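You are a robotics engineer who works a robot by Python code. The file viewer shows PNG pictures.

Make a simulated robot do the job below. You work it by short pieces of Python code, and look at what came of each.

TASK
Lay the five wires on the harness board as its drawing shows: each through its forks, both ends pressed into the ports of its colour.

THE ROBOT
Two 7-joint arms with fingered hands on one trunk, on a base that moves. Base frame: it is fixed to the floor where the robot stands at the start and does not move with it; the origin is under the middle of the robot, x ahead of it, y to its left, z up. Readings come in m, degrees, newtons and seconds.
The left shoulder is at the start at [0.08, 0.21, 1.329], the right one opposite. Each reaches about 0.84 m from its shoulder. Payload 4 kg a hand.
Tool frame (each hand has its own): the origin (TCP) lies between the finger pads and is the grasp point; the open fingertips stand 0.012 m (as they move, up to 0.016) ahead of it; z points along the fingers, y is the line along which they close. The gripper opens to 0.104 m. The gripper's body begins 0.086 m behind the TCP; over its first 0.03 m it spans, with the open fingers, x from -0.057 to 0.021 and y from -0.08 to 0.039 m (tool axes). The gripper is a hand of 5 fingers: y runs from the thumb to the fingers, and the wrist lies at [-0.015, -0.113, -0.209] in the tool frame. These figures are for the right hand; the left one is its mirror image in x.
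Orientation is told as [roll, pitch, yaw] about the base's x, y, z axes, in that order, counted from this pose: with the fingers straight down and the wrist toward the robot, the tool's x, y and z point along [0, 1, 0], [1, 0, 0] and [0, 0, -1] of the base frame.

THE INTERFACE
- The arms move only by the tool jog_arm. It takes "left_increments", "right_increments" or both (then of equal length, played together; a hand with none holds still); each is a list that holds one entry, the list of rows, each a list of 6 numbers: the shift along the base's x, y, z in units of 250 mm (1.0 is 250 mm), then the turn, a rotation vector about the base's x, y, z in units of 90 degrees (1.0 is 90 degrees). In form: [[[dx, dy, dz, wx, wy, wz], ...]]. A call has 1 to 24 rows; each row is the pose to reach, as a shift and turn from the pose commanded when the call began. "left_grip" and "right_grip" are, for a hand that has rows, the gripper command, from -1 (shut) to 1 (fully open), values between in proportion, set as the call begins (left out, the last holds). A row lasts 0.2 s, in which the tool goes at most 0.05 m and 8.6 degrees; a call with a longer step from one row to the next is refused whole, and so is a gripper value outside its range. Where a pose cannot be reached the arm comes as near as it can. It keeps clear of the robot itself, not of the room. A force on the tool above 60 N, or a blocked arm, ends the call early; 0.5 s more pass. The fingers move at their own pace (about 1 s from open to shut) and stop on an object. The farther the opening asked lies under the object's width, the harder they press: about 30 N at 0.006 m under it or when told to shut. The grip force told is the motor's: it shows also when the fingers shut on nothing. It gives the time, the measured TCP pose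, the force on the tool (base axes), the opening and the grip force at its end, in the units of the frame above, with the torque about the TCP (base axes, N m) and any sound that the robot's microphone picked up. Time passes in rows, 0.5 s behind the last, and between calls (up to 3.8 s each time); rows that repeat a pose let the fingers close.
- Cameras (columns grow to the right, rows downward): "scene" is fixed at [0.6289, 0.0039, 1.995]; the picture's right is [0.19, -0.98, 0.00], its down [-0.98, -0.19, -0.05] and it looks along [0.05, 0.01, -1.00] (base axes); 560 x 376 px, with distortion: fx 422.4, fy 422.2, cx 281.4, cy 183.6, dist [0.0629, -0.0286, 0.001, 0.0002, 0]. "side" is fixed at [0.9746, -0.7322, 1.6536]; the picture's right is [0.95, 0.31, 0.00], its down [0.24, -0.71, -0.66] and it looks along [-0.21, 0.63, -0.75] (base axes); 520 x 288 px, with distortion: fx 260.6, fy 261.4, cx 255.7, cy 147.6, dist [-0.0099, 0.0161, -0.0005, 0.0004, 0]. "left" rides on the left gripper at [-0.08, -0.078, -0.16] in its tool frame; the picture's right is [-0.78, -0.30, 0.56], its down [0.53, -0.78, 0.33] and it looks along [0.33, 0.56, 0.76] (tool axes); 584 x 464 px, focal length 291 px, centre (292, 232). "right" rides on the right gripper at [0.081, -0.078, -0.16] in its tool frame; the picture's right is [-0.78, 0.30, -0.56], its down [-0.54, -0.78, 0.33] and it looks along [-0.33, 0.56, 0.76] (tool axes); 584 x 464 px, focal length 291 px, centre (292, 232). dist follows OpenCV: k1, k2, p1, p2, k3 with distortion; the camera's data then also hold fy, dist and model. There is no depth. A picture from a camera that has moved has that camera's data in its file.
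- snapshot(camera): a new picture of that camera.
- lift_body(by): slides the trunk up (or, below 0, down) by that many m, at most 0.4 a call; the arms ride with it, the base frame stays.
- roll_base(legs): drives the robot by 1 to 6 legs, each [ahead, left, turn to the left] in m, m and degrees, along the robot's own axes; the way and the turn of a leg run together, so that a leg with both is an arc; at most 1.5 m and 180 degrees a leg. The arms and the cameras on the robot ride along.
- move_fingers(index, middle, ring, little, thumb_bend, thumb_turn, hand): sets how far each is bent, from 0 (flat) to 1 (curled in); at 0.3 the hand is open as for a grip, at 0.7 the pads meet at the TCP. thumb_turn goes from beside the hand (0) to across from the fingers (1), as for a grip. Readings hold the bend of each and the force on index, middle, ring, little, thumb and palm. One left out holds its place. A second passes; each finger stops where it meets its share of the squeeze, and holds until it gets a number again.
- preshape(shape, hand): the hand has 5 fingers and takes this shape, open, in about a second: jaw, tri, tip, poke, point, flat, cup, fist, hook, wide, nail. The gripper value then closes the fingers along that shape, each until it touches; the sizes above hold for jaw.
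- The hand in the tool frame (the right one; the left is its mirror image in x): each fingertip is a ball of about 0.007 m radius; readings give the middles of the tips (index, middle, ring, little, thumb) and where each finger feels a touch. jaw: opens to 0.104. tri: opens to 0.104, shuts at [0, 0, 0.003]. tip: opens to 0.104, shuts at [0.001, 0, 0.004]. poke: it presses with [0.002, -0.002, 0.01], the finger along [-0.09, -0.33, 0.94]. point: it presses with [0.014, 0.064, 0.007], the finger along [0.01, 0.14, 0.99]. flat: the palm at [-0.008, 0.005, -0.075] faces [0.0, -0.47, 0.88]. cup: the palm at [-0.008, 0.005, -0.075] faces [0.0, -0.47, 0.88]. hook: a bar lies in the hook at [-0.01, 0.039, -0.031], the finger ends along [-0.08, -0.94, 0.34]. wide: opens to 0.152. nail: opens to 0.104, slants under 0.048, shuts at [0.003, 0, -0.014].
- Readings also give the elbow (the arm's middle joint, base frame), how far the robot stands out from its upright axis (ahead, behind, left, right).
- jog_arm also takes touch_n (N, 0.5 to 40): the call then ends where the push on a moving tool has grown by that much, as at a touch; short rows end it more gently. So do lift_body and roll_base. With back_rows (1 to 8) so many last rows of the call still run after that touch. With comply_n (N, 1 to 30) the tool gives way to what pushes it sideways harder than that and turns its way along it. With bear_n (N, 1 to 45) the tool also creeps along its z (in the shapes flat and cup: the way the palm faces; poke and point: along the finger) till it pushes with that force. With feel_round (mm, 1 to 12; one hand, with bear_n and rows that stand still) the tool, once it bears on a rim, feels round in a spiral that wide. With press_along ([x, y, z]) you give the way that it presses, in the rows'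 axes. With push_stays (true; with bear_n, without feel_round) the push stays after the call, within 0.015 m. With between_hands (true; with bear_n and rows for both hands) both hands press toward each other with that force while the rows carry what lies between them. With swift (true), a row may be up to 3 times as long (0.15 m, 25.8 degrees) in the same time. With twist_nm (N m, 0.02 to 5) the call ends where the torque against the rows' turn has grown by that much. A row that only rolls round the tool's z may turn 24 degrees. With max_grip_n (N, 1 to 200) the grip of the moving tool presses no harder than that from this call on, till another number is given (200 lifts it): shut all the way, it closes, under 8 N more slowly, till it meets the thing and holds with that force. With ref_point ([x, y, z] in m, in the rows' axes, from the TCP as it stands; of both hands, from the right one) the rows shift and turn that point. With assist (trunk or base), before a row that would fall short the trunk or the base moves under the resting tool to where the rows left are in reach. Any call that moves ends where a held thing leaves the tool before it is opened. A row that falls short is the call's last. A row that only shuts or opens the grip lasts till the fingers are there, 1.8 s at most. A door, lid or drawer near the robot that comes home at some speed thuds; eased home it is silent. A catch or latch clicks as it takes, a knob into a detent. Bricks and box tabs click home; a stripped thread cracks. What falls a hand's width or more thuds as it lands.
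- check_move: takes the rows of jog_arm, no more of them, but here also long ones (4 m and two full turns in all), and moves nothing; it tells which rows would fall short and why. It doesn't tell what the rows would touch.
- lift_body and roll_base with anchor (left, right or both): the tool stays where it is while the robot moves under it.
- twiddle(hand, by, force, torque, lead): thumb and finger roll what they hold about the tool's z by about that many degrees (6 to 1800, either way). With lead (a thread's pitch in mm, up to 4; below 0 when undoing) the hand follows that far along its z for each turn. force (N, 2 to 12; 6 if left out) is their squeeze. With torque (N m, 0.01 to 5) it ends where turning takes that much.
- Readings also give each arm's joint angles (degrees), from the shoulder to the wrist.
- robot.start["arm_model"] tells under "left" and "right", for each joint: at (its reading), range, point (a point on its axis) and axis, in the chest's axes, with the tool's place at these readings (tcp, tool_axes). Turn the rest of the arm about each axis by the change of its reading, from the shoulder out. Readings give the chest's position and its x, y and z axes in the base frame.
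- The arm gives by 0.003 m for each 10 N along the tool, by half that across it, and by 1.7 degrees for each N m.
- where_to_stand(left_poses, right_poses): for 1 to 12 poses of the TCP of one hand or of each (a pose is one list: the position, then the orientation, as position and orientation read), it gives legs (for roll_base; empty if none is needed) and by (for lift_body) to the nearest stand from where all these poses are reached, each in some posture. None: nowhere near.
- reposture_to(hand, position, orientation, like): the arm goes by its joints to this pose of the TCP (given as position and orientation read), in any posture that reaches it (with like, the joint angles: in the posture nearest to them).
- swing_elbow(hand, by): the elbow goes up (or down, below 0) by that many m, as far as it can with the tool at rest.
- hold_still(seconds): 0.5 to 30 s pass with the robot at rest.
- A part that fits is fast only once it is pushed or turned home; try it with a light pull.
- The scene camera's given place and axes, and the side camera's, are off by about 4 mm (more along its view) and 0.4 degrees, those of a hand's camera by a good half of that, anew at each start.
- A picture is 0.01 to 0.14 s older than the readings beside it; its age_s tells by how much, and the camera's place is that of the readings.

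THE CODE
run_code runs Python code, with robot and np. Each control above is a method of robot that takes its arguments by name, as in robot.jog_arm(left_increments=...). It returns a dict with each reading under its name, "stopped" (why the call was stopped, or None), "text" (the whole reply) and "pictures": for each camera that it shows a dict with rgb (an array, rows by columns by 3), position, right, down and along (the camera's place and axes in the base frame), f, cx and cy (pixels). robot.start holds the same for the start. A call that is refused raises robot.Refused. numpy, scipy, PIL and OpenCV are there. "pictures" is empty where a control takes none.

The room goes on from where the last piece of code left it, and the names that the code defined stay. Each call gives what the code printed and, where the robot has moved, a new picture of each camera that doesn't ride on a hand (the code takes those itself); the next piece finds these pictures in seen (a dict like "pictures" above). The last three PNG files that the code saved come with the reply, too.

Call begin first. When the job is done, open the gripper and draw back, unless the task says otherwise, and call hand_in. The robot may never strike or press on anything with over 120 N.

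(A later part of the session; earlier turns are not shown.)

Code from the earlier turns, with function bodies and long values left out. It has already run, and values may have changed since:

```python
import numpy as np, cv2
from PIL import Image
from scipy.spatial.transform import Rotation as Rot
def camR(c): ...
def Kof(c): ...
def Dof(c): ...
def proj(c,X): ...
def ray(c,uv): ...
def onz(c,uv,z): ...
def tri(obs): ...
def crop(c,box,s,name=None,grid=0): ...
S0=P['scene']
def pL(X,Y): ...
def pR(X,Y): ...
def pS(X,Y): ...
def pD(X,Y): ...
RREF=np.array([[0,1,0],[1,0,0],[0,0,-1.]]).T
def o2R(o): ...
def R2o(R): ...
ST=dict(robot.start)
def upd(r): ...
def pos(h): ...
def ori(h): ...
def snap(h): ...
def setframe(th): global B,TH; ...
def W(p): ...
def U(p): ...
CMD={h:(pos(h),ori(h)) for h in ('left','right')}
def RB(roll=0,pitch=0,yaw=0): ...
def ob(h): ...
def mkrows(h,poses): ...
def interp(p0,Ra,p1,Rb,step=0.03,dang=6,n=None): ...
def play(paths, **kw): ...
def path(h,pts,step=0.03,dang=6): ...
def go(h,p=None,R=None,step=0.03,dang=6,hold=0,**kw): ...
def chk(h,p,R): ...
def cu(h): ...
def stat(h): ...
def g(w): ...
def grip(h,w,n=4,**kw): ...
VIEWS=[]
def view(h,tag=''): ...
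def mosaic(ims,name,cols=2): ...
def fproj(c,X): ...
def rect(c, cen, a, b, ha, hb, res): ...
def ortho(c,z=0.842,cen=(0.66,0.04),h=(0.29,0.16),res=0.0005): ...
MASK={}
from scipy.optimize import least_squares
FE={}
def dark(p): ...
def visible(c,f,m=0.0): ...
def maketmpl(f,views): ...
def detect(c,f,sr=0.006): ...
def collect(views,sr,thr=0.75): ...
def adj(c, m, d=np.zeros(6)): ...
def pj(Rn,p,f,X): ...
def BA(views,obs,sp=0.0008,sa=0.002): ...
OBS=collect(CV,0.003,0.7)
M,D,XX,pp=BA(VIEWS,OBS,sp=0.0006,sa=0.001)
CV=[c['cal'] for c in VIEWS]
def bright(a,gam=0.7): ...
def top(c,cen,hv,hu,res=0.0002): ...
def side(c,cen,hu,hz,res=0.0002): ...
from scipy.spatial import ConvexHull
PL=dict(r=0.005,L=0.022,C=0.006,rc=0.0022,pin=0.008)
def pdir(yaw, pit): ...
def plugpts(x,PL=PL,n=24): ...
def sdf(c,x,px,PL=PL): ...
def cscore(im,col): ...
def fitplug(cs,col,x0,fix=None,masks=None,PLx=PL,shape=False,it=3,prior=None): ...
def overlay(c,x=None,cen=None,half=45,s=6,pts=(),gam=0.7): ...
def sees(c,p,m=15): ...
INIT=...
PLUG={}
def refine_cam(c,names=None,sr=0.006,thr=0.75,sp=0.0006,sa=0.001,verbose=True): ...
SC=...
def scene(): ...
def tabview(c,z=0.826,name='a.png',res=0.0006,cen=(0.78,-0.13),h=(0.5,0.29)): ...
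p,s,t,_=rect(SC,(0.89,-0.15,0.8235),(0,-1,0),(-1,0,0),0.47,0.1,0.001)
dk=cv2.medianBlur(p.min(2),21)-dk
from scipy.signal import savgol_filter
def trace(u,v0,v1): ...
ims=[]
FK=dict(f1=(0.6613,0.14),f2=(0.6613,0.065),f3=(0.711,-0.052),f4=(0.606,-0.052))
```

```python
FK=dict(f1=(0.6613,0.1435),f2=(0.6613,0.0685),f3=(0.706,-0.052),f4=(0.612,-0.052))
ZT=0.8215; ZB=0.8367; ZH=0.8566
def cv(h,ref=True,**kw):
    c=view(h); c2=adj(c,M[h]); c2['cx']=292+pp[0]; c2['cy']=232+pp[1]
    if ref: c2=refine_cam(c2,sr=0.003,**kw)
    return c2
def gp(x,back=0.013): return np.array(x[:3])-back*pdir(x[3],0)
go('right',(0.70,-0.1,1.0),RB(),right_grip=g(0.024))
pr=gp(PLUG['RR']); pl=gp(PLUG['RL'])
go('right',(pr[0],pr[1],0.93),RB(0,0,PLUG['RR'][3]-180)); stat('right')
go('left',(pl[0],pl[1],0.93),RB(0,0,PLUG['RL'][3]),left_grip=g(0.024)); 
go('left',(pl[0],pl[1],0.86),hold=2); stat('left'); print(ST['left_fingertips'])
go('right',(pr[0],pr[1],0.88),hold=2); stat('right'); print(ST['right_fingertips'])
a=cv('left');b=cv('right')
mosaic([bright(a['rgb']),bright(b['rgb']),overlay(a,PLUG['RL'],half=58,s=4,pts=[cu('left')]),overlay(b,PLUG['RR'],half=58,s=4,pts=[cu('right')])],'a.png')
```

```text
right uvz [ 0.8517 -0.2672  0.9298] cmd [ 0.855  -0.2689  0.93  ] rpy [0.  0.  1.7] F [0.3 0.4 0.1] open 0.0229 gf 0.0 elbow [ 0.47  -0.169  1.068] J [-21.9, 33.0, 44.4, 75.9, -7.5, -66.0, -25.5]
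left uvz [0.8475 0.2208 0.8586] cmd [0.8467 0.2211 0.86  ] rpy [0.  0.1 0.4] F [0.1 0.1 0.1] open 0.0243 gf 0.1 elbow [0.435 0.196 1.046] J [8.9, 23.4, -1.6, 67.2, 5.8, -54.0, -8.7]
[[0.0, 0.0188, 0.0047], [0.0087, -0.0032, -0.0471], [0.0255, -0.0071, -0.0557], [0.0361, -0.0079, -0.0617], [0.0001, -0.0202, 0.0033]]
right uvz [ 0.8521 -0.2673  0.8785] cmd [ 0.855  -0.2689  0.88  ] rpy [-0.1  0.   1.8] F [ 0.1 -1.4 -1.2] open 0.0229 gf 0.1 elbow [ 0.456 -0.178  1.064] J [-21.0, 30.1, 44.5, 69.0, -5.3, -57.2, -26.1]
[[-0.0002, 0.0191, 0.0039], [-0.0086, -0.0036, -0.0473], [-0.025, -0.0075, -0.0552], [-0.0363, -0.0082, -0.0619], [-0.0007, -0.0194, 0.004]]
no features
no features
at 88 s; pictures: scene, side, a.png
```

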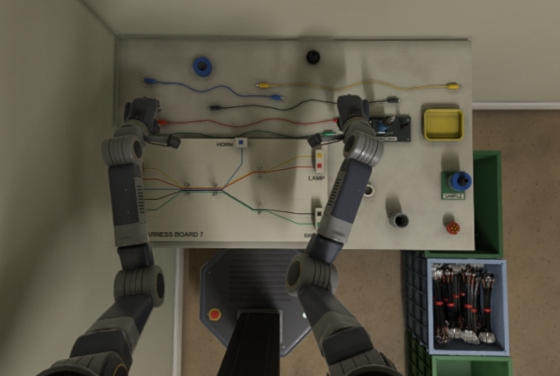

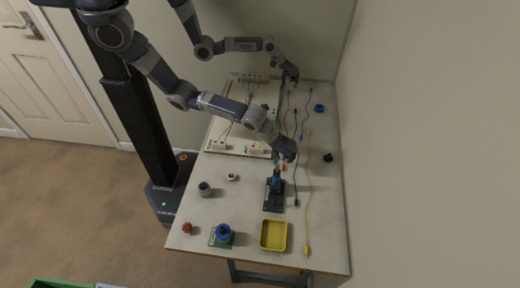

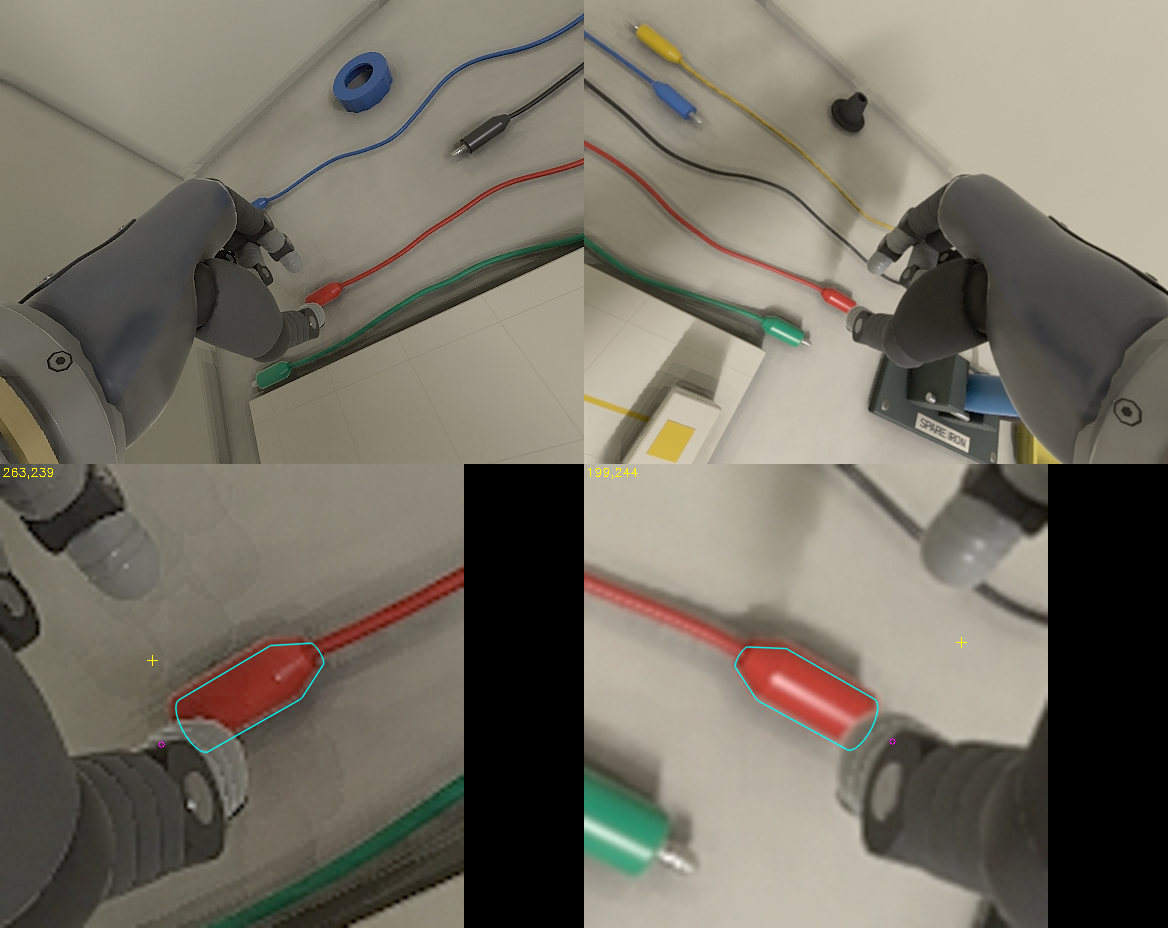

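```python
OFF={};RC={}
for h in('left','right'):
    vs=[c for c in VIEWS if c['hand']==h]
    RC[h]=Rot.from_matrix(np.array([camR(c)@c['tR'] for c in vs])).mean().as_matrix()
    o=np.array([(RC[h].T@camR(c))@(c['position']-c['tp']) for c in vs]); print(h,o.mean(0),o.std(0)/np.sqrt(len(o)))
OFF['left']=np.array([-0.0804,-0.0777,-0.1597]); OFF['right']=np.array([0.0807,-0.0782,-0.160])
def tool_of(c):
    # tool pose (board axes position, base rotation) from a calibrated hand picture
    h=c['hand']; m=M[h]; R=Rot.from_rotvec(m[3:]).as_matrix()@camR(c); p=c['position']-R.T@m[:3]
    Rt=R.T@RC[h]; return U(p-Rt@OFF[h]),Rt
def rpy(R): return Rot.from_matrix(B.T@R@RREF.T).as_euler('xyz',degrees=True)
def settle(h,p,n=2,tol=0.0005,ref=True):
    for i in range(n+1):
        c=cv(h,ref,verbose=False); q,Rt=tool_of(c); e=np.array(p)-q
        print(' settle',h,'err mm',np.round(e*1000,1),np.round(rpy(Rt),1))
        if np.abs(e).max()<tol or i==n: return c
        go(h,cu(h)+e,hold=2)
settle('left',(pl[0],pl[1],0.842))
r=go('left',cu('left')-[0,0,0.014],step=0.001,touch_n=2); stat('left')
a=cv('left'); print(tool_of(a)[0],ST['left_fingertips'],ST['left_finger forces'])
mosaic([bright(a['rgb']),overlay(a,PLUG['RL'],half=58,s=4)],'a.png')
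```

```text
left [-0.081  -0.0775 -0.1594] [0.0003 0.0002 0.0003]
right [ 0.0806 -0.0774 -0.1608] [0.0003 0.0004 0.0002]
 settle left err mm [ -1.3   0.2 -17.3] [0.  0.1 0.4]
 settle left err mm [ 0.3  1.3 -1.6] [-0.   0.2  0.3]
 settle left err mm [0.5 0.9 0.5] [0.  0.1 0.3]
STOPPED: stopped in row 13 (left hand): the force on the tool changed by as much as was asked; the commanded pose now lies on the row's line, as far along as the tool got
left uvz [0.847  0.2215 0.8333] cmd [0.847  0.2215 0.8333] rpy [0.  0.1 0.4] F [1.2 0.3 0.3] open 0.0247 gf 0.0 elbow [0.433 0.196 1.046] J [9.1, 23.3, -1.6, 62.5, 6.4, -49.0, -9.6]
no features
[0.8459 0.2219 0.8322] [[0.0, 0.0188, 0.0047], [0.0087, -0.0032, -0.0471], [0.0255, -0.0071, -0.0557], [0.0361, -0.0079, -0.0617], [0.0001, -0.0202, 0.0033]] [0.0, 0.0, 0.0, 0.0, 0.0, 0.0]
at 92 s; pictures: scene, side, a.png
```

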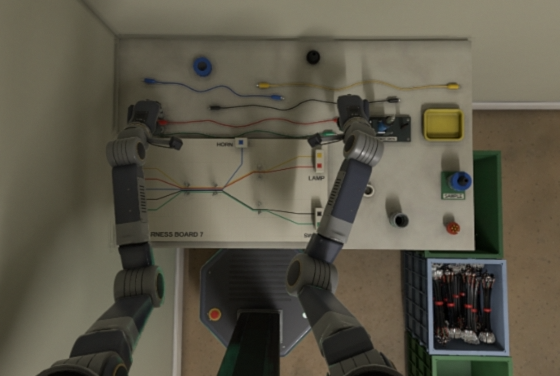

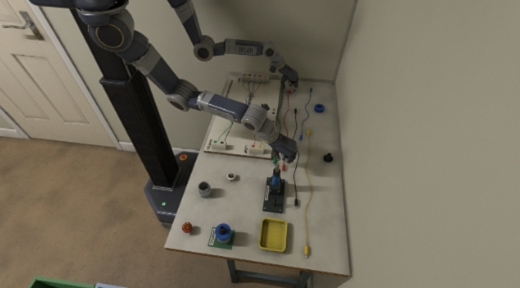

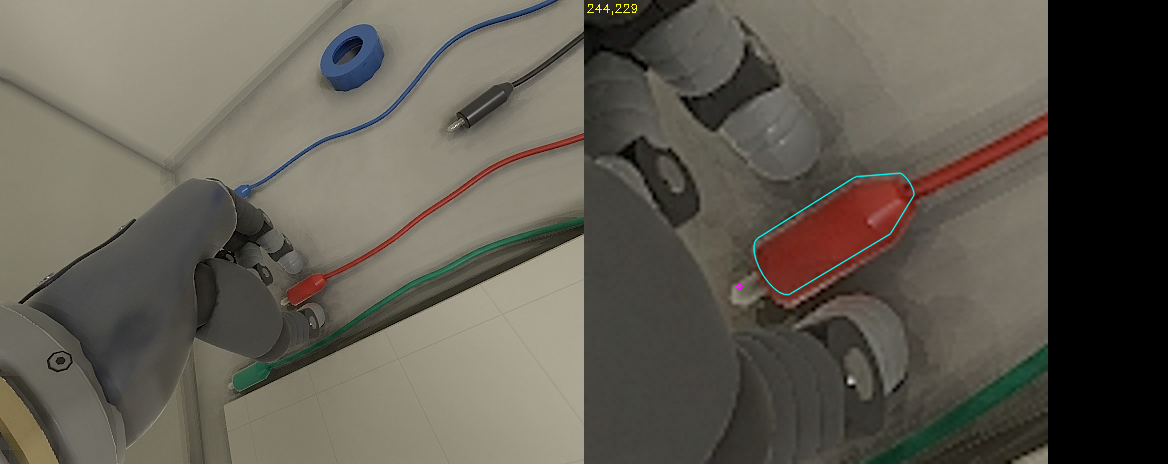

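```python
r=grip('left',0,n=6,max_grip_n=20); stat('left'); print(r['left_fingertips'],r['left_finger forces']); 
print([l for l in r['text'].split('\n') if 'touch' in l or 'sound' in l])
a=cv('left',False)
r=go('left',cu('left')+[0,0,0.03],step=0.006,hold=2); stat('left'); print(r['left_fingertips'],r['left_finger forces'])
b=cv('left',False)
print(r['text'])
mosaic([bright(b['rgb']),bright(crop(a,(250,240,350,340),5)),bright(crop(b,(250,240,350,340),5))],'a.png',3)
```

```text
left uvz [0.8473 0.2224 0.8342] cmd [0.847  0.2215 0.8333] rpy [0.1 0.  0.4] F [-1.2 -0.5  3.2] open 0.0085 gf 7.1 elbow [0.432 0.2   1.048] J [9.1, 23.3, -1.6, 62.6, 6.3, -49.2, -9.6]
[[-0.0008, 0.0088, 0.0028], [0.008, -0.0034, -0.0556], [0.0242, -0.0047, -0.062], [0.0361, -0.0071, -0.0682], [0.0005, -0.0106, 0.002]] [5.2, 0.0, 0.0, 0.0, 7.6, 0.0]
['left_touch: [[-0.0014, 0.0058, 0.005], -, -, -, [0.0004, -0.0046, 0.0046]]']
left uvz [0.8471 0.2217 0.8605] cmd [0.847  0.2215 0.8633] rpy [0.  0.1 0.4] F [-0.3 -0.2 -0.2] open 0.0066 gf 7.1 elbow [0.432 0.197 1.045] J [9.1, 23.4, -1.6, 67.8, 5.9, -54.5, -8.8]
[[-0.001, 0.009, 0.0046], [0.0079, -0.0031, -0.0539], [0.0255, -0.0055, -0.0609], [0.0357, -0.0061, -0.0665], [-0.0017, -0.0091, 0.002]] [4.7, 0.0, 0.0, 0.0, 4.5, 0.0]
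clock: 96.6
left_position: [0.7941, 0.3689, 0.8605]
left_orientation: [0.0, 0.1, 10.6]
left_contact_force: [-0.3, -0.3, -0.2]
left_mean force: [-0.6, -0.28, -0.03]
left_torque: [0.0, -0.01, -0.02]
left_opening: 0.0066
left_grasp_force: 7.1
left_shape: tip
left_bend: [0.68, 0.97, 0.99, 1.0, 0.68, 1.0]
left_finger forces: [4.7, 0.0, 0.0, 0.0, 4.5, 0.0]
left_fingertips: [[-0.001, 0.009, 0.0046], [0.0079, -0.0031, -0.0539], [0.0255, -0.0055, -0.0609], [0.0357, -0.0061, -0.0665], [-0.0017, -0.0091, 0.002]]
left_touch: [[-0.0016, 0.0038, 0.005], -, -, -, [-0.0001, -0.004, 0.0043]]
left_joint angles: [9.1, 23.4, -1.6, 67.8, 5.9, -54.5, -8.8]
left_elbow: [0.3905, 0.2706, 1.0454]
right_position: [0.8862, -0.1114, 0.8786]
right_orientation: [-0.1, 0.0, 12.0]
right_contact_force: [1.5, -0.7, 0.3]
right_mean force: [-0.14, -0.09, 0.37]
right_torque: [-0.02, -0.01, -0.01]
right_opening: 0.0229
right_grasp_force: 0.1
right_shape: tip
right_bend: [0.6, 0.93, 0.95, 0.96, 0.62, 1.0]
right_finger forces: [0.0, 0.0, 0.1, 0.0, 0.1, 0.1]
right_fingertips: [[-0.0002, 0.0191, 0.0039], [-0.0086, -0.0036, -0.0473], [-0.025, -0.0075, -0.0552], [-0.0363, -0.0082, -0.0619], [-0.0007, -0.0194, 0.004]]
right_joint angles: [-21.0, 30.2, 44.5, 69.0, -5.3, -57.2, -26.1]
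right_elbow: [0.4807, -0.0944, 1.0641]
left joints allow a turn about the tool's z of: [80.0, -110.0]
trunk travel left (down, up): [-0.704, 0.136]
robot x, y, heading: [0.2535, 0.0157, 10.2]
stands out: [0.644, 0.27, 0.315, 0.303]
chest position: [0.2575, 0.0175, 1.3287]
chest axes: [[0.9843, 0.1767, -0.0028], [-0.1767, 0.9843, -0.0002], [0.0027, 0.0007, 1.0]]
at 97 s; pictures: scene, side, a.png
```

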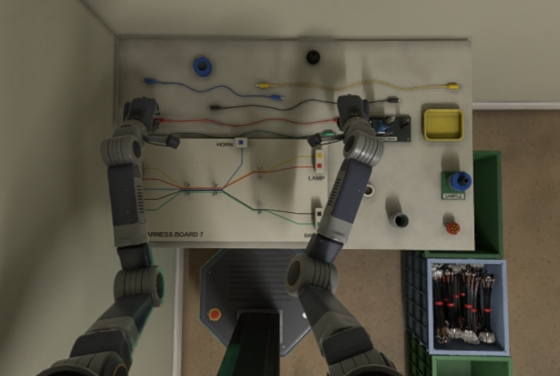

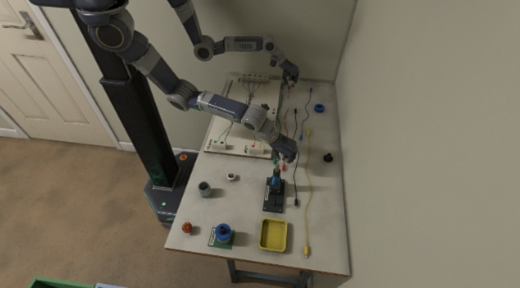

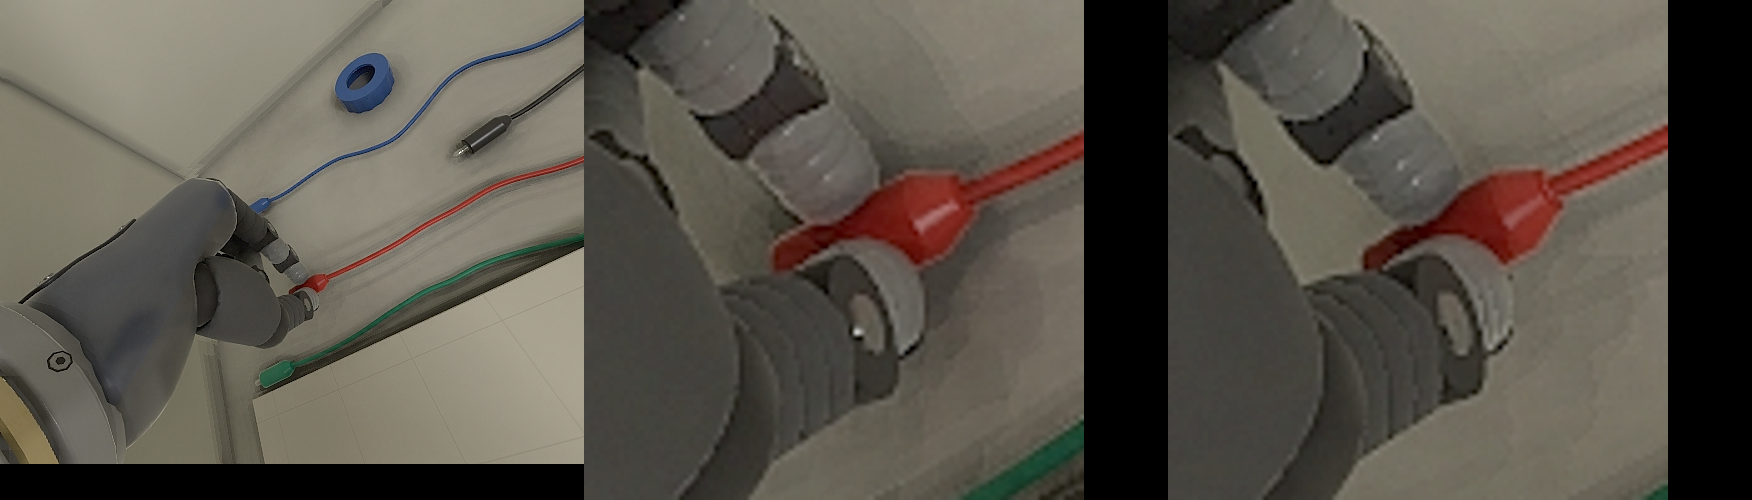

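```python
HOLE={n[2:]:f['X'] for n,f in FE.items() if n[0]=='o'}
def campose(h,cam,R): return np.array(cam)-U(R@OFF[h])
go('right',(0.78,-0.2,0.97),RB())
r=go('left',(0.84,0.215,0.90),RB(),step=0.012)
r=go('left',(0.689,0.215,0.90),step=0.015)
r=go('left',(0.689,0.232,0.8615),step=0.008,hold=2); stat('left')
Ro=RB(0,-40,25); po=campose('right',(0.51,0.08,1.0),Ro); print(po,chk('right',po,Ro))
a=cv('left')
mosaic([bright(a['rgb']),bright(crop(a,(250,240,350,340),5))],'a.png',2)
```

```text
STOPPED: stopped in row 2 (left hand): the held thing left the tool; the commanded pose is now the measured one
left uvz [0.6869 0.214  0.8967] cmd [0.6869 0.214  0.8967] rpy [0.  0.1 0.4] F [ 0.  -0.5 -0.3] open 0.0001 gf 17.1 elbow [0.288 0.17  1.032] J [11.1, -5.5, 0.4, 106.0, 7.4, -64.2, -12.1]
[0.6916 0.0756 0.9277] every row is in reach
right fingertips at the last pose, as now bent (base frame): [[0.68, 0.207, 0.935], [0.644, 0.171, 0.96], [0.647, 0.154, 0.964], [0.649, 0.142, 0.969], [0.655, 0.19, 0.911]]
refine left 4 med px 0.07 shift mm [ 0.2 -0.1  0.1] deg [ 0.05 -0.02 -0.07]
at 103 s; pictures: scene, side, a.png
```

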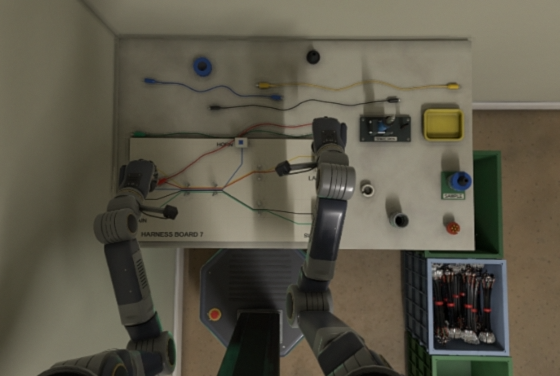

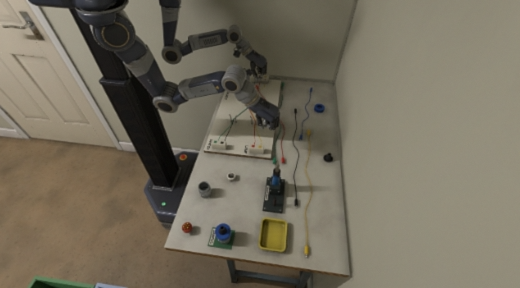

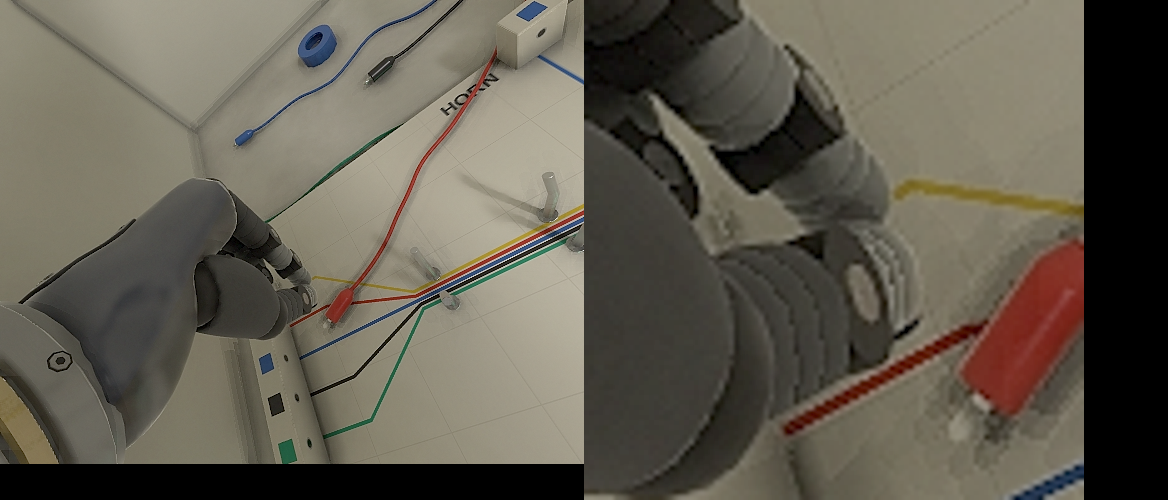

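```python
r=go('left',(0.689,0.205,0.91),RB(0,0,25))
r=upd(robot.preshape(shape='nail',hand='left'))
r=grip('left',0.022,n=5); print(r['left_fingertips'],r['left_opening'])
b=cv('left')
x0=list(U(onz(a,(329,320),ZB+0.0055)))+[30,0]
x=fitplug([a,b],'R',x0,fix={2:(ZB+0.0055,0.0002),4:(0,0.5)}); print(x)
mosaic([bright(b['rgb']),overlay(a,x,half=46,s=5),overlay(b,x,half=46,s=5)],'a.png',3)
```

```text
[[-0.002, 0.0182, -0.0142], [0.0091, -0.0042, -0.0461], [0.025, -0.0076, -0.0545], [0.0369, -0.008, -0.062], [-0.0028, -0.0186, -0.0147]] 0.0231
refine left 4 med px 0.06 shift mm [ 0.1  1.  -0.3] deg [ 0.02  0.01 -0.04]
[ 0.6768  0.2256  0.8422 26.3298 -0.0366]
at 108 s; pictures: scene, side, a.png
```

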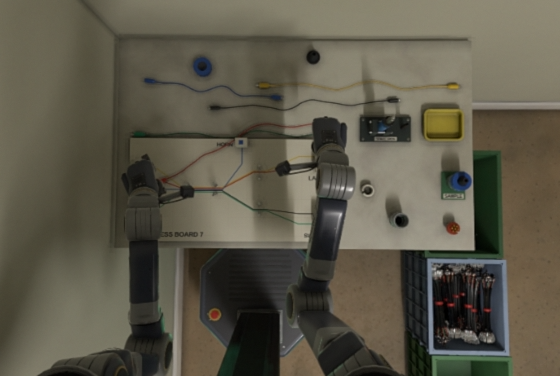

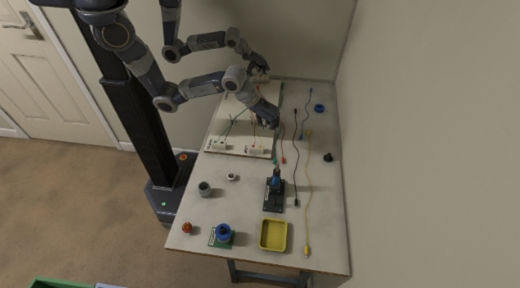

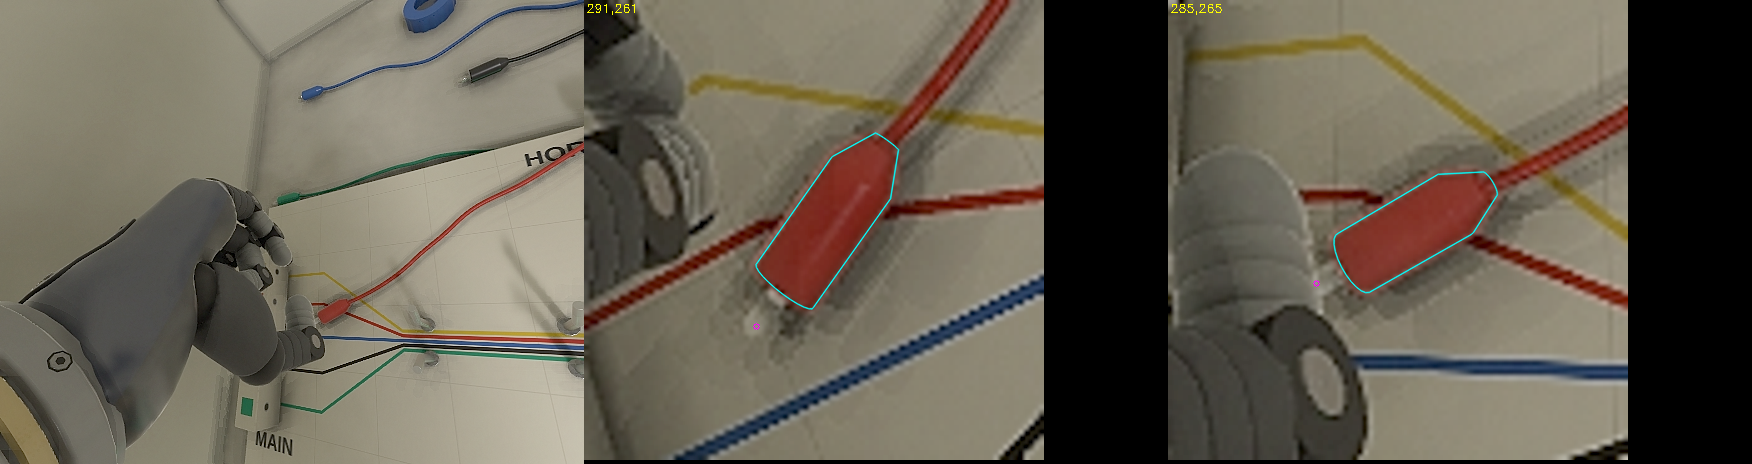

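```python
NAIL={'left':np.array([-0.0025,0,-0.0145]),'right':np.array([0.0025,0,-0.0145])}
def tcp_for(h,p,R,off=None): return np.array(p)-U(R@(NAIL[h] if off is None else off))
Rg=RB(0,0,x[3]); q=gp(x); q[2]=ZB+0.016; t=tcp_for('left',q,Rg)
go('left',t+[0,0,0.015],Rg,step=0.015); go('left',t,step=0.008,hold=1)
c=settle('left',t)
r=go('left',cu('left')-[0,0,0.014],step=0.001,touch_n=2); stat('left')
a=cv('left'); print(tool_of(a)[0]-[0,0,ZB])
r=play({'left':[CMD['left']]*6},left_grip=-1,max_grip_n=5,bear_n=3); stat('left'); print(r['left_fingertips'],r['left_finger forces'],r.get('left_touch'))
b=cv('left'); print(tool_of(b)[0]-[0,0,ZB])
r=go('left',cu('left')+[0,0,0.012],step=0.006,hold=2); stat('left'); print(r['left_fingertips'],r['left_finger forces'],r.get('left_touch'))
c=cv('left'); print(tool_of(c)[0]-[0,0,ZB])
mosaic([bright(crop(k,(240,220,360,340),5)) for k in(a,b,c)],'a.png',3)
```

```text
settle left err mm [-2.1  1.1 -0.4] [ 0.1  0.1 26.2]
 settle left err mm [ 0.7 -0.4  0.4] [ 0.1  0.  26.3]
 settle left err mm [ 0.7 -0.3  0.4] [ 0.2  0.  26.3]
STOPPED: stopped in row 13 (left hand): the force on the tool changed by as much as was asked; the commanded pose now lies on the row's line, as far along as the tool got
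left uvz [0.6805 0.2185 0.8289] cmd [0.6805 0.2185 0.8289] rpy [ 0.3  0.1 26.2] F [-0.2 -0.5  1.3] open 0.0231 gf 0.0 elbow [0.272 0.174 1.034] J [7.7, -8.6, -6.5, 95.2, -19.7, -53.9, 31.7]
refine left 2 med px 0.08 shift mm [ 1.5  0.5 -0.7] deg [ 0.   -0.03 -0.  ]
[ 0.6808  0.2177 -0.0087]
left uvz [0.6806 0.2182 0.8286] cmd [0.6806 0.2182 0.8286] rpy [ 0.   0.  26.2] F [-0.2  0.6  2.7] open 0.0075 gf 5.1 elbow [0.272 0.174 1.034] J [7.7, -8.6, -6.5, 95.2, -19.5, -53.8, 31.7]
[[-0.004, 0.0089, -0.0136], [0.0089, -0.0041, -0.0561], [0.0254, -0.0062, -0.0633], [0.036, -0.0062, -0.0688], [-0.0031, -0.0133, -0.0159]] [5.4, 0.0, 0.0, 0.0, 4.5, 0.0] [[-0.0043, 0.0068, -0.0117], None, None, None, [-0.0026, -0.0072, -0.0143]]
refine left 2 med px 0.05 shift mm [ 0.2 -0.2 -0.4] deg [-0.01 -0.02  0.01]
[ 0.681   0.2176 -0.009 ]
left uvz [0.6805 0.2177 0.8408] cmd [0.6806 0.2182 0.8406] rpy [-0.   0.1 26.2] F [-0.8  0.1 -0.2] open 0.0073 gf 5.3 elbow [0.272 0.174 1.034] J [7.7, -8.5, -6.4, 97.5, -18.9, -56.2, 30.6]
[[-0.004, 0.0089, -0.0136], [0.0093, -0.0036, -0.0575], [0.0254, -0.0062, -0.0633], [0.036, -0.0062, -0.0688], [-0.0032, -0.0125, -0.0148]] [3.8, 0.0, 0.2, 0.0, 3.9, 0.0] [[-0.0049, 0.0059, -0.0132], None, None, None, [-0.0029, -0.0062, -0.0138]]
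refine left 3 med px 0.05 shift mm [-0.   0.7  0.8] deg [ 0.02  0.02 -0.01]
[0.6812 0.2177 0.0035]
at 118 s; pictures: scene, side, a.png
```

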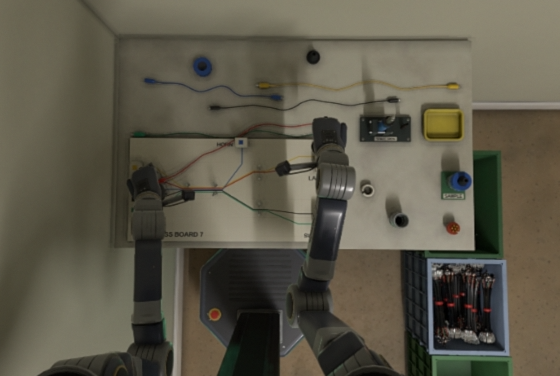

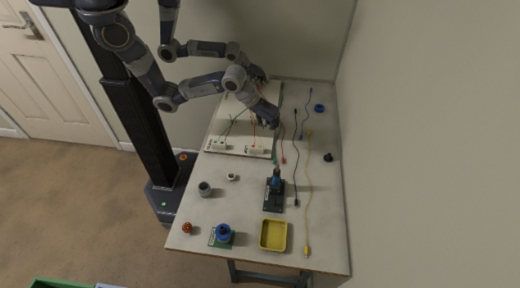

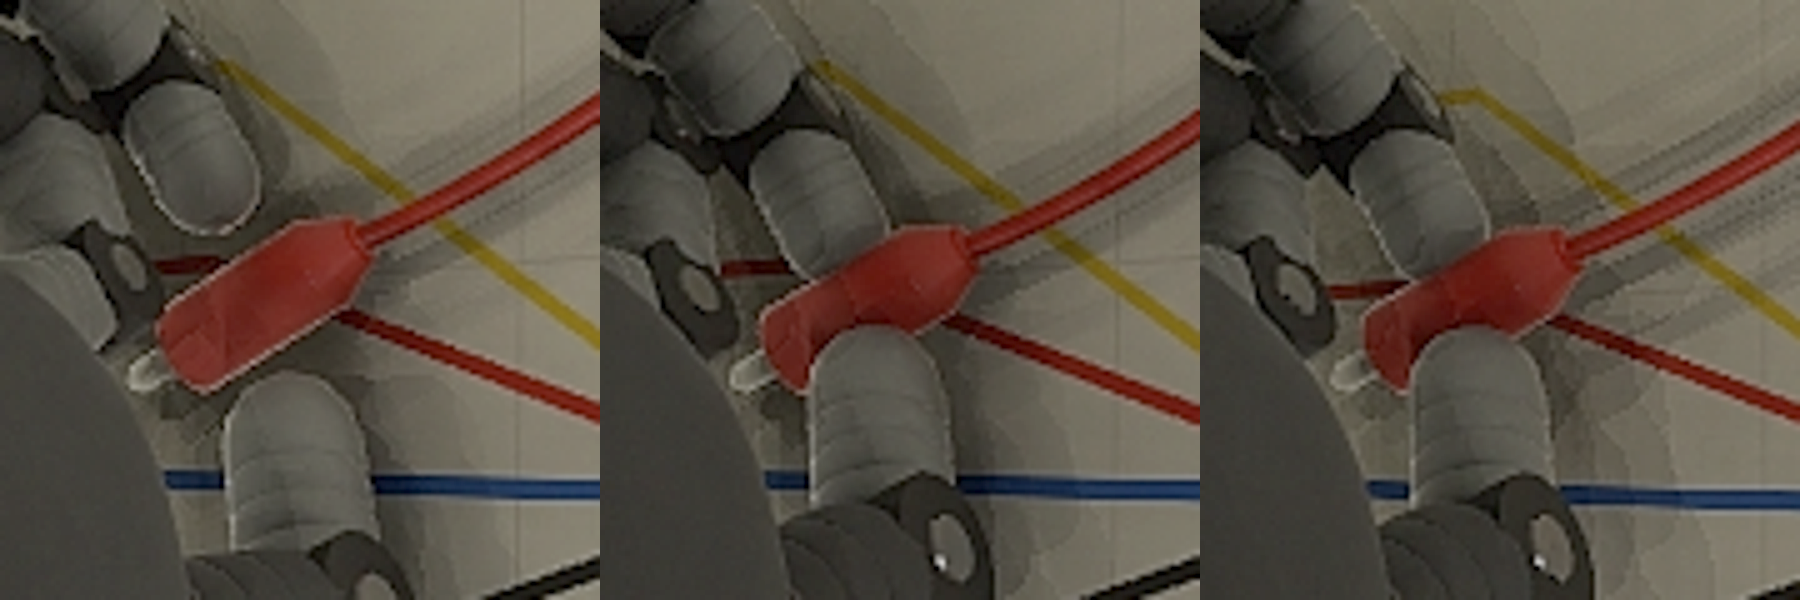

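```python
def fing(h): print('  ',ST[h+'_opening'],ST[h+'_grasp_force'],np.array(ST[h+'_fingertips'])[[0,4]].ravel(),np.array(ST[h+'_finger forces'])[[0,4]],[t for t in ST.get(h+'_touch',[]) if t])
ims=[]
r=upd(robot.hold_still(seconds=8)); fing('left'); ims.append(cv('left',False))
r=grip('left',0,n=5,max_grip_n=12); fing('left'); ims.append(cv('left',False))
r=upd(robot.hold_still(seconds=8)); fing('left'); ims.append(cv('left',False))
mosaic([bright(crop(k,(240,220,360,340),5)) for k in ims],'a.png',3)
```

```text
0.0066 4.8 [-0.0031  0.0092 -0.0125 -0.0032 -0.0125 -0.0148] [3.8 3.8] [[-0.0029, 0.0052, -0.0126], [-0.0037, -0.0065, -0.0143]]
   0.0056 12.3 [-0.0038  0.0097 -0.0128 -0.0031 -0.0113 -0.016 ] [10.   9.7] [[-0.0032, 0.005, -0.0135], [-0.0031, -0.0067, -0.0134]]
   0.0054 12.3 [-0.0038  0.0097 -0.0128 -0.0035 -0.013  -0.0146] [10.1 10.1] [[-0.0032, 0.0042, -0.0132], [-0.0029, -0.0073, -0.0145]]
at 135 s; pictures: scene, side, a.png
```

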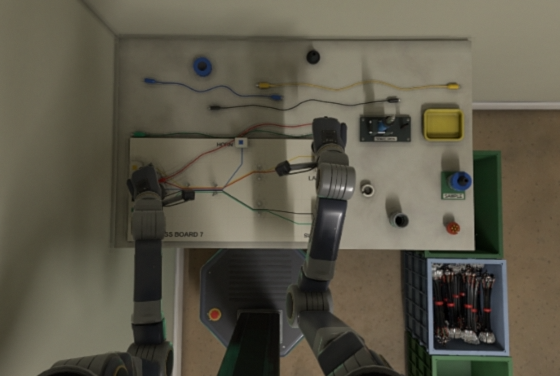

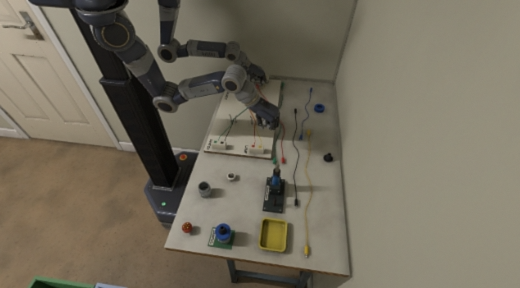

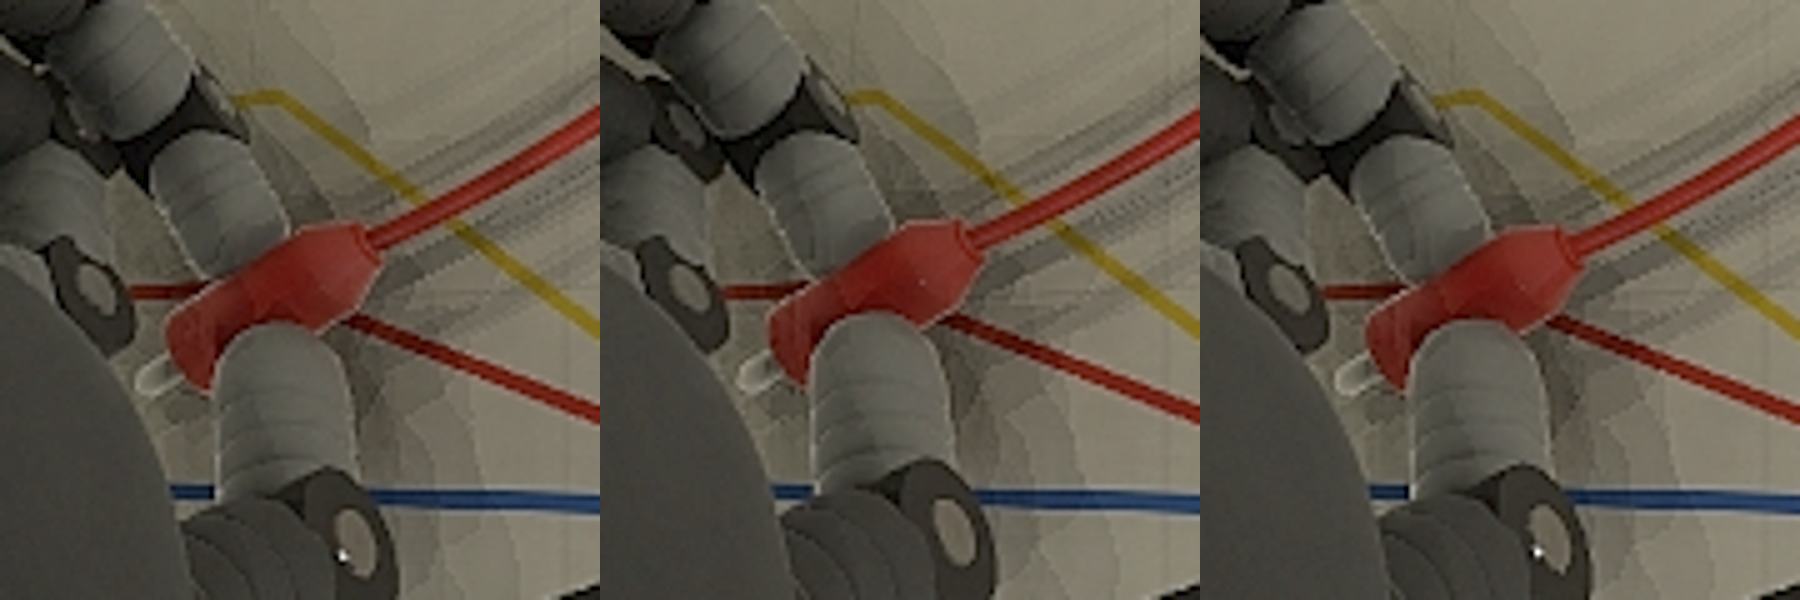

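```python
r=go('left',(0.690,0.228,0.8445),RB(0,0,0),step=0.005,dang=4)
r=go('left',(0.690,0.240,0.8431),step=0.003,touch_n=3); stat('left'); fing('left')
Ro=RB(0,-40,25); po=campose('right',(0.51,0.08,1.0),Ro)
go('right',(0.70,0.0,0.98),Ro); 
r=go('right',po,Ro,step=0.015,hold=2); stat('right')
a=cv('left'); b=cv('right')
x0=[0.6892,0.25,ZH,0,0]
mosaic([bright(a['rgb']),bright(b['rgb']),overlay(a,x0,half=46,s=6,pts=[HOLE['mR']]),overlay(b,x0,half=46,s=6,pts=[HOLE['mR']])],'a.png',2)
```

```text
left uvz [0.6887 0.239  0.842 ] cmd [0.69   0.24   0.8431] rpy [-0.1  0.1  0.4] F [-0.1 -0.2 -0.5] open 0.0054 gf 12.1 elbow [0.287 0.171 1.035] J [10.4, -5.5, 6.0, 95.4, 12.4, -54.6, -19.8]
   0.0054 12.1 [-0.0038  0.0097 -0.0128 -0.0035 -0.013  -0.0146] [10.2 10.1] [[-0.0029, 0.0038, -0.0114], [-0.0032, -0.0074, -0.0135]]
right uvz [0.6905 0.0755 0.9262] cmd [0.6916 0.0756 0.9277] rpy [ -0.4 -39.9  25. ] F [ 0.7  0.2 -0.8] open 0.0229 gf 0.0 elbow [ 0.313 -0.268  1.03 ] J [-51.3, -3.3, -1.3, 86.3, -75.4, -28.0, 80.1]
refine left 2 med px 0.05 shift mm [ 0.8  0.5 -0. ] deg [ 0.01  0.   -0.03]
refine right 1 med px 0.01 shift mm [ 0.  -0.3 -0.2] deg [-0.01  0.   -0.01]
at 143 s; pictures: scene, side, a.png
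```

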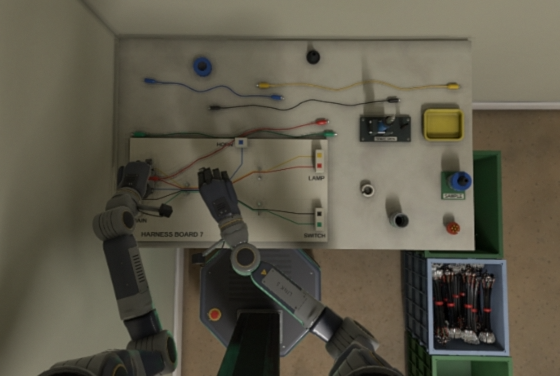

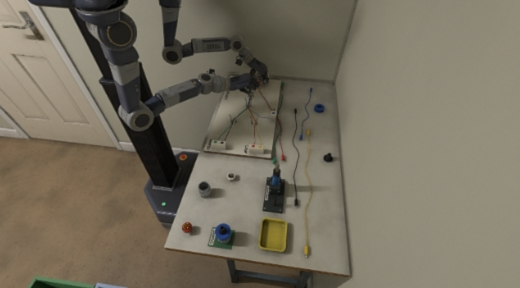

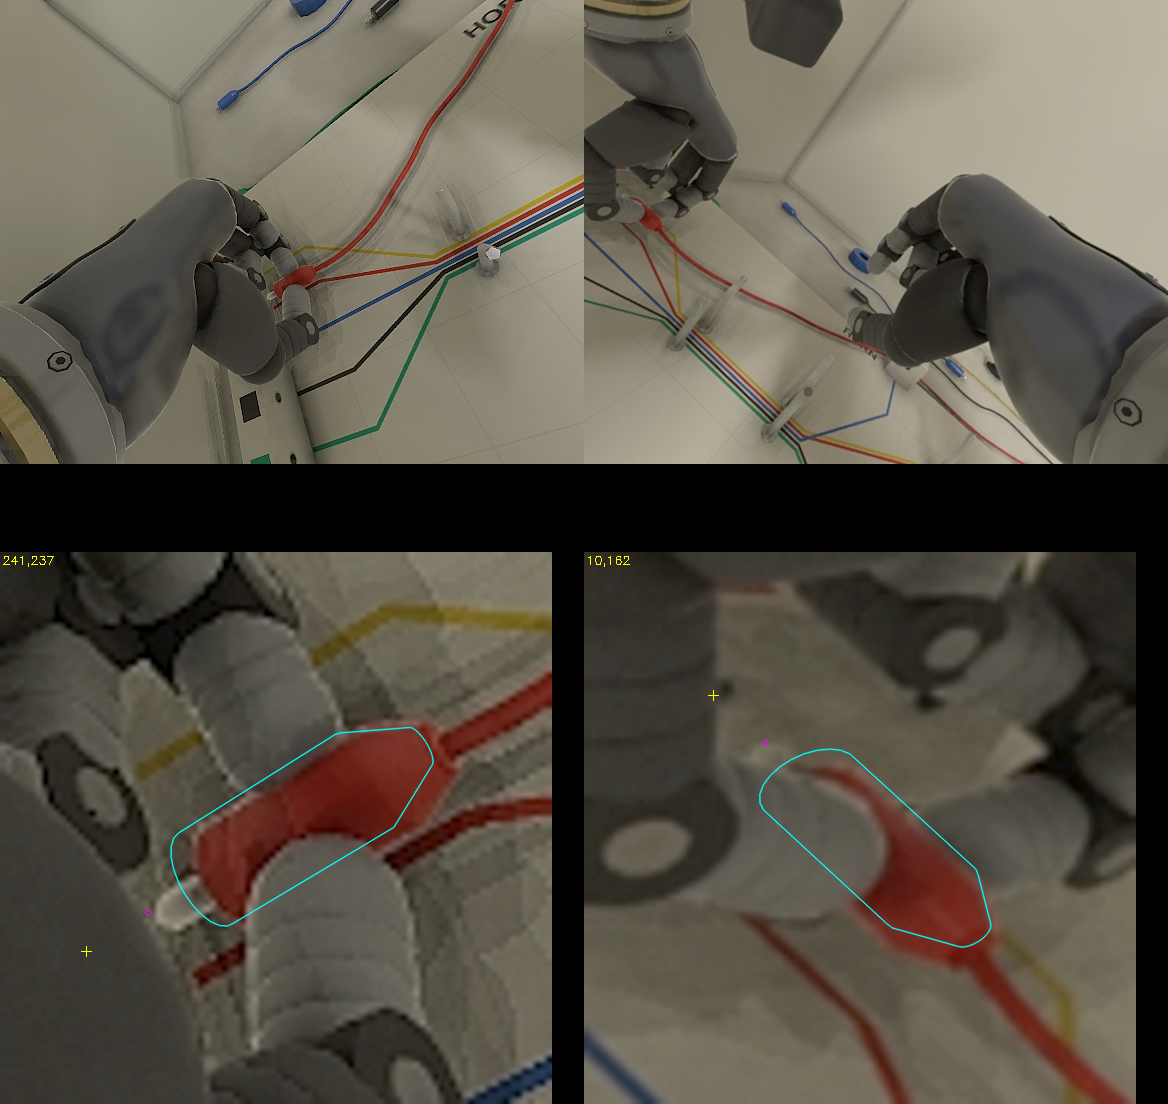

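```python
def capmask(c,p0,p1,r):
    m=np.zeros(c['rgb'].shape[:2],np.uint8)
    rs=np.random.RandomState(0).randn(200,3); rs/=np.linalg.norm(rs,axis=1)[:,None]
    uv=fproj(c,W(np.vstack([p0+r*rs,p1+r*rs]))); cv2.fillConvexPoly(m,np.round(uv[ConvexHull(uv).vertices]).astype(np.int32),1); return m
def fmask(c,own,tips=None):
    # own: the picture of the holding hand's camera
    q,Rt=tool_of(own); T=lambda p:q+U(Rt@np.array(p)); tips=own['tips'] if tips is None else tips
    th=tips[4].copy(); ix=tips[0].copy()
    m=capmask(c,T(th),T(th+[0,-0.026,-0.013]),0.0095)
    if c is not own: m|=capmask(c,T(ix),T(ix+[0,0.018,-0.010]),0.008)
    return m
def inhand(x,own):
    q,Rt=tool_of(own); return Rt.T@W(np.array(x[:3])-q),Rt.T@W(pdir(x[3],x[4]))
def fromhand(f,d,q,Rt):
    p=q+U(Rt@f); d=U(Rt@d); return np.r_[p,np.degrees(np.arctan2(-d[0],d[1])),np.degrees(np.arcsin(d[2]))]
def showfit(cs,x,masks=None,pts=(),name='a.png',half=40,s=7,cols=None):
    out=[]
    for i,c in enumerate(cs):
        c2=dict(c)
        if masks is not None:
            im=c['rgb'].copy(); e=cv2.morphologyEx(masks[i],cv2.MORPH_GRADIENT,np.ones((2,2),np.uint8))>0; im[e]=(im[e]*0.6+np.array([0,0,70])).astype(np.uint8); c2['rgb']=im
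        out.append(overlay(c2,x,half=half,s=s,pts=pts))
    if name: mosaic(out,name,cols or len(out))
    return out
go('right',cu('right')+[0,-0.06,0.02],step=0.02)
Ro=RB(0,-35,72); po=campose('right',(0.67,0.0,1.0),Ro); print(po,chk('right',po,Ro))
r=go('right',po,Ro,step=0.015,hold=2); stat('right')
b2=cv('right'); a=cv('left')
cs=[a,b,b2]; ms=[fmask(c,a) for c in cs]
x=fitplug(cs,'R',[0.688,0.247,ZH-0.001,0,0],masks=ms); print(x,inhand(x,a))
x1=fitplug([a,b2],'R',x,masks=[ms[0],ms[2]]); print(x1)
showfit(cs,x,ms,[HOLE['mR']],'b.png'); Image.fromarray(bright(b2['rgb'])).save('a.png')
```

```text
[0.7949 0.1233 0.9138] every row is in reach
right fingertips at the last pose, as now bent (base frame): [[0.761, 0.28, 0.92], [0.763, 0.232, 0.949], [0.778, 0.222, 0.954], [0.789, 0.216, 0.959], [0.757, 0.248, 0.899]]
right uvz [0.7935 0.1237 0.9133] cmd [0.7949 0.1233 0.9138] rpy [ -0.4 -34.9  72.2] F [-0.1 -0.1 -1.1] open 0.0229 gf 0.0 elbow [ 0.445 -0.1    1.089] J [-45.7, 38.6, 57.2, 47.5, 44.6, -63.1, -99.9]
refine right 3 med px 0.24 shift mm [-0.  -0.6  0.6] deg [ 0.01 -0.05  0.06]
refine left 2 med px 0.05 shift mm [0.9 0.3 0.1] deg [ 0.01 -0.03  0.01]
[ 0.6882  0.2469  0.8556 -0.3672  1.665 ] (array([ 0.0076, -0.0018, -0.014 ]), array([ 0.9994,  0.0133, -0.0329]))
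[ 0.6886  0.2476  0.8549 -0.6767  2.8551]
at 147 s; pictures: scene, side, b.png, a.png
```

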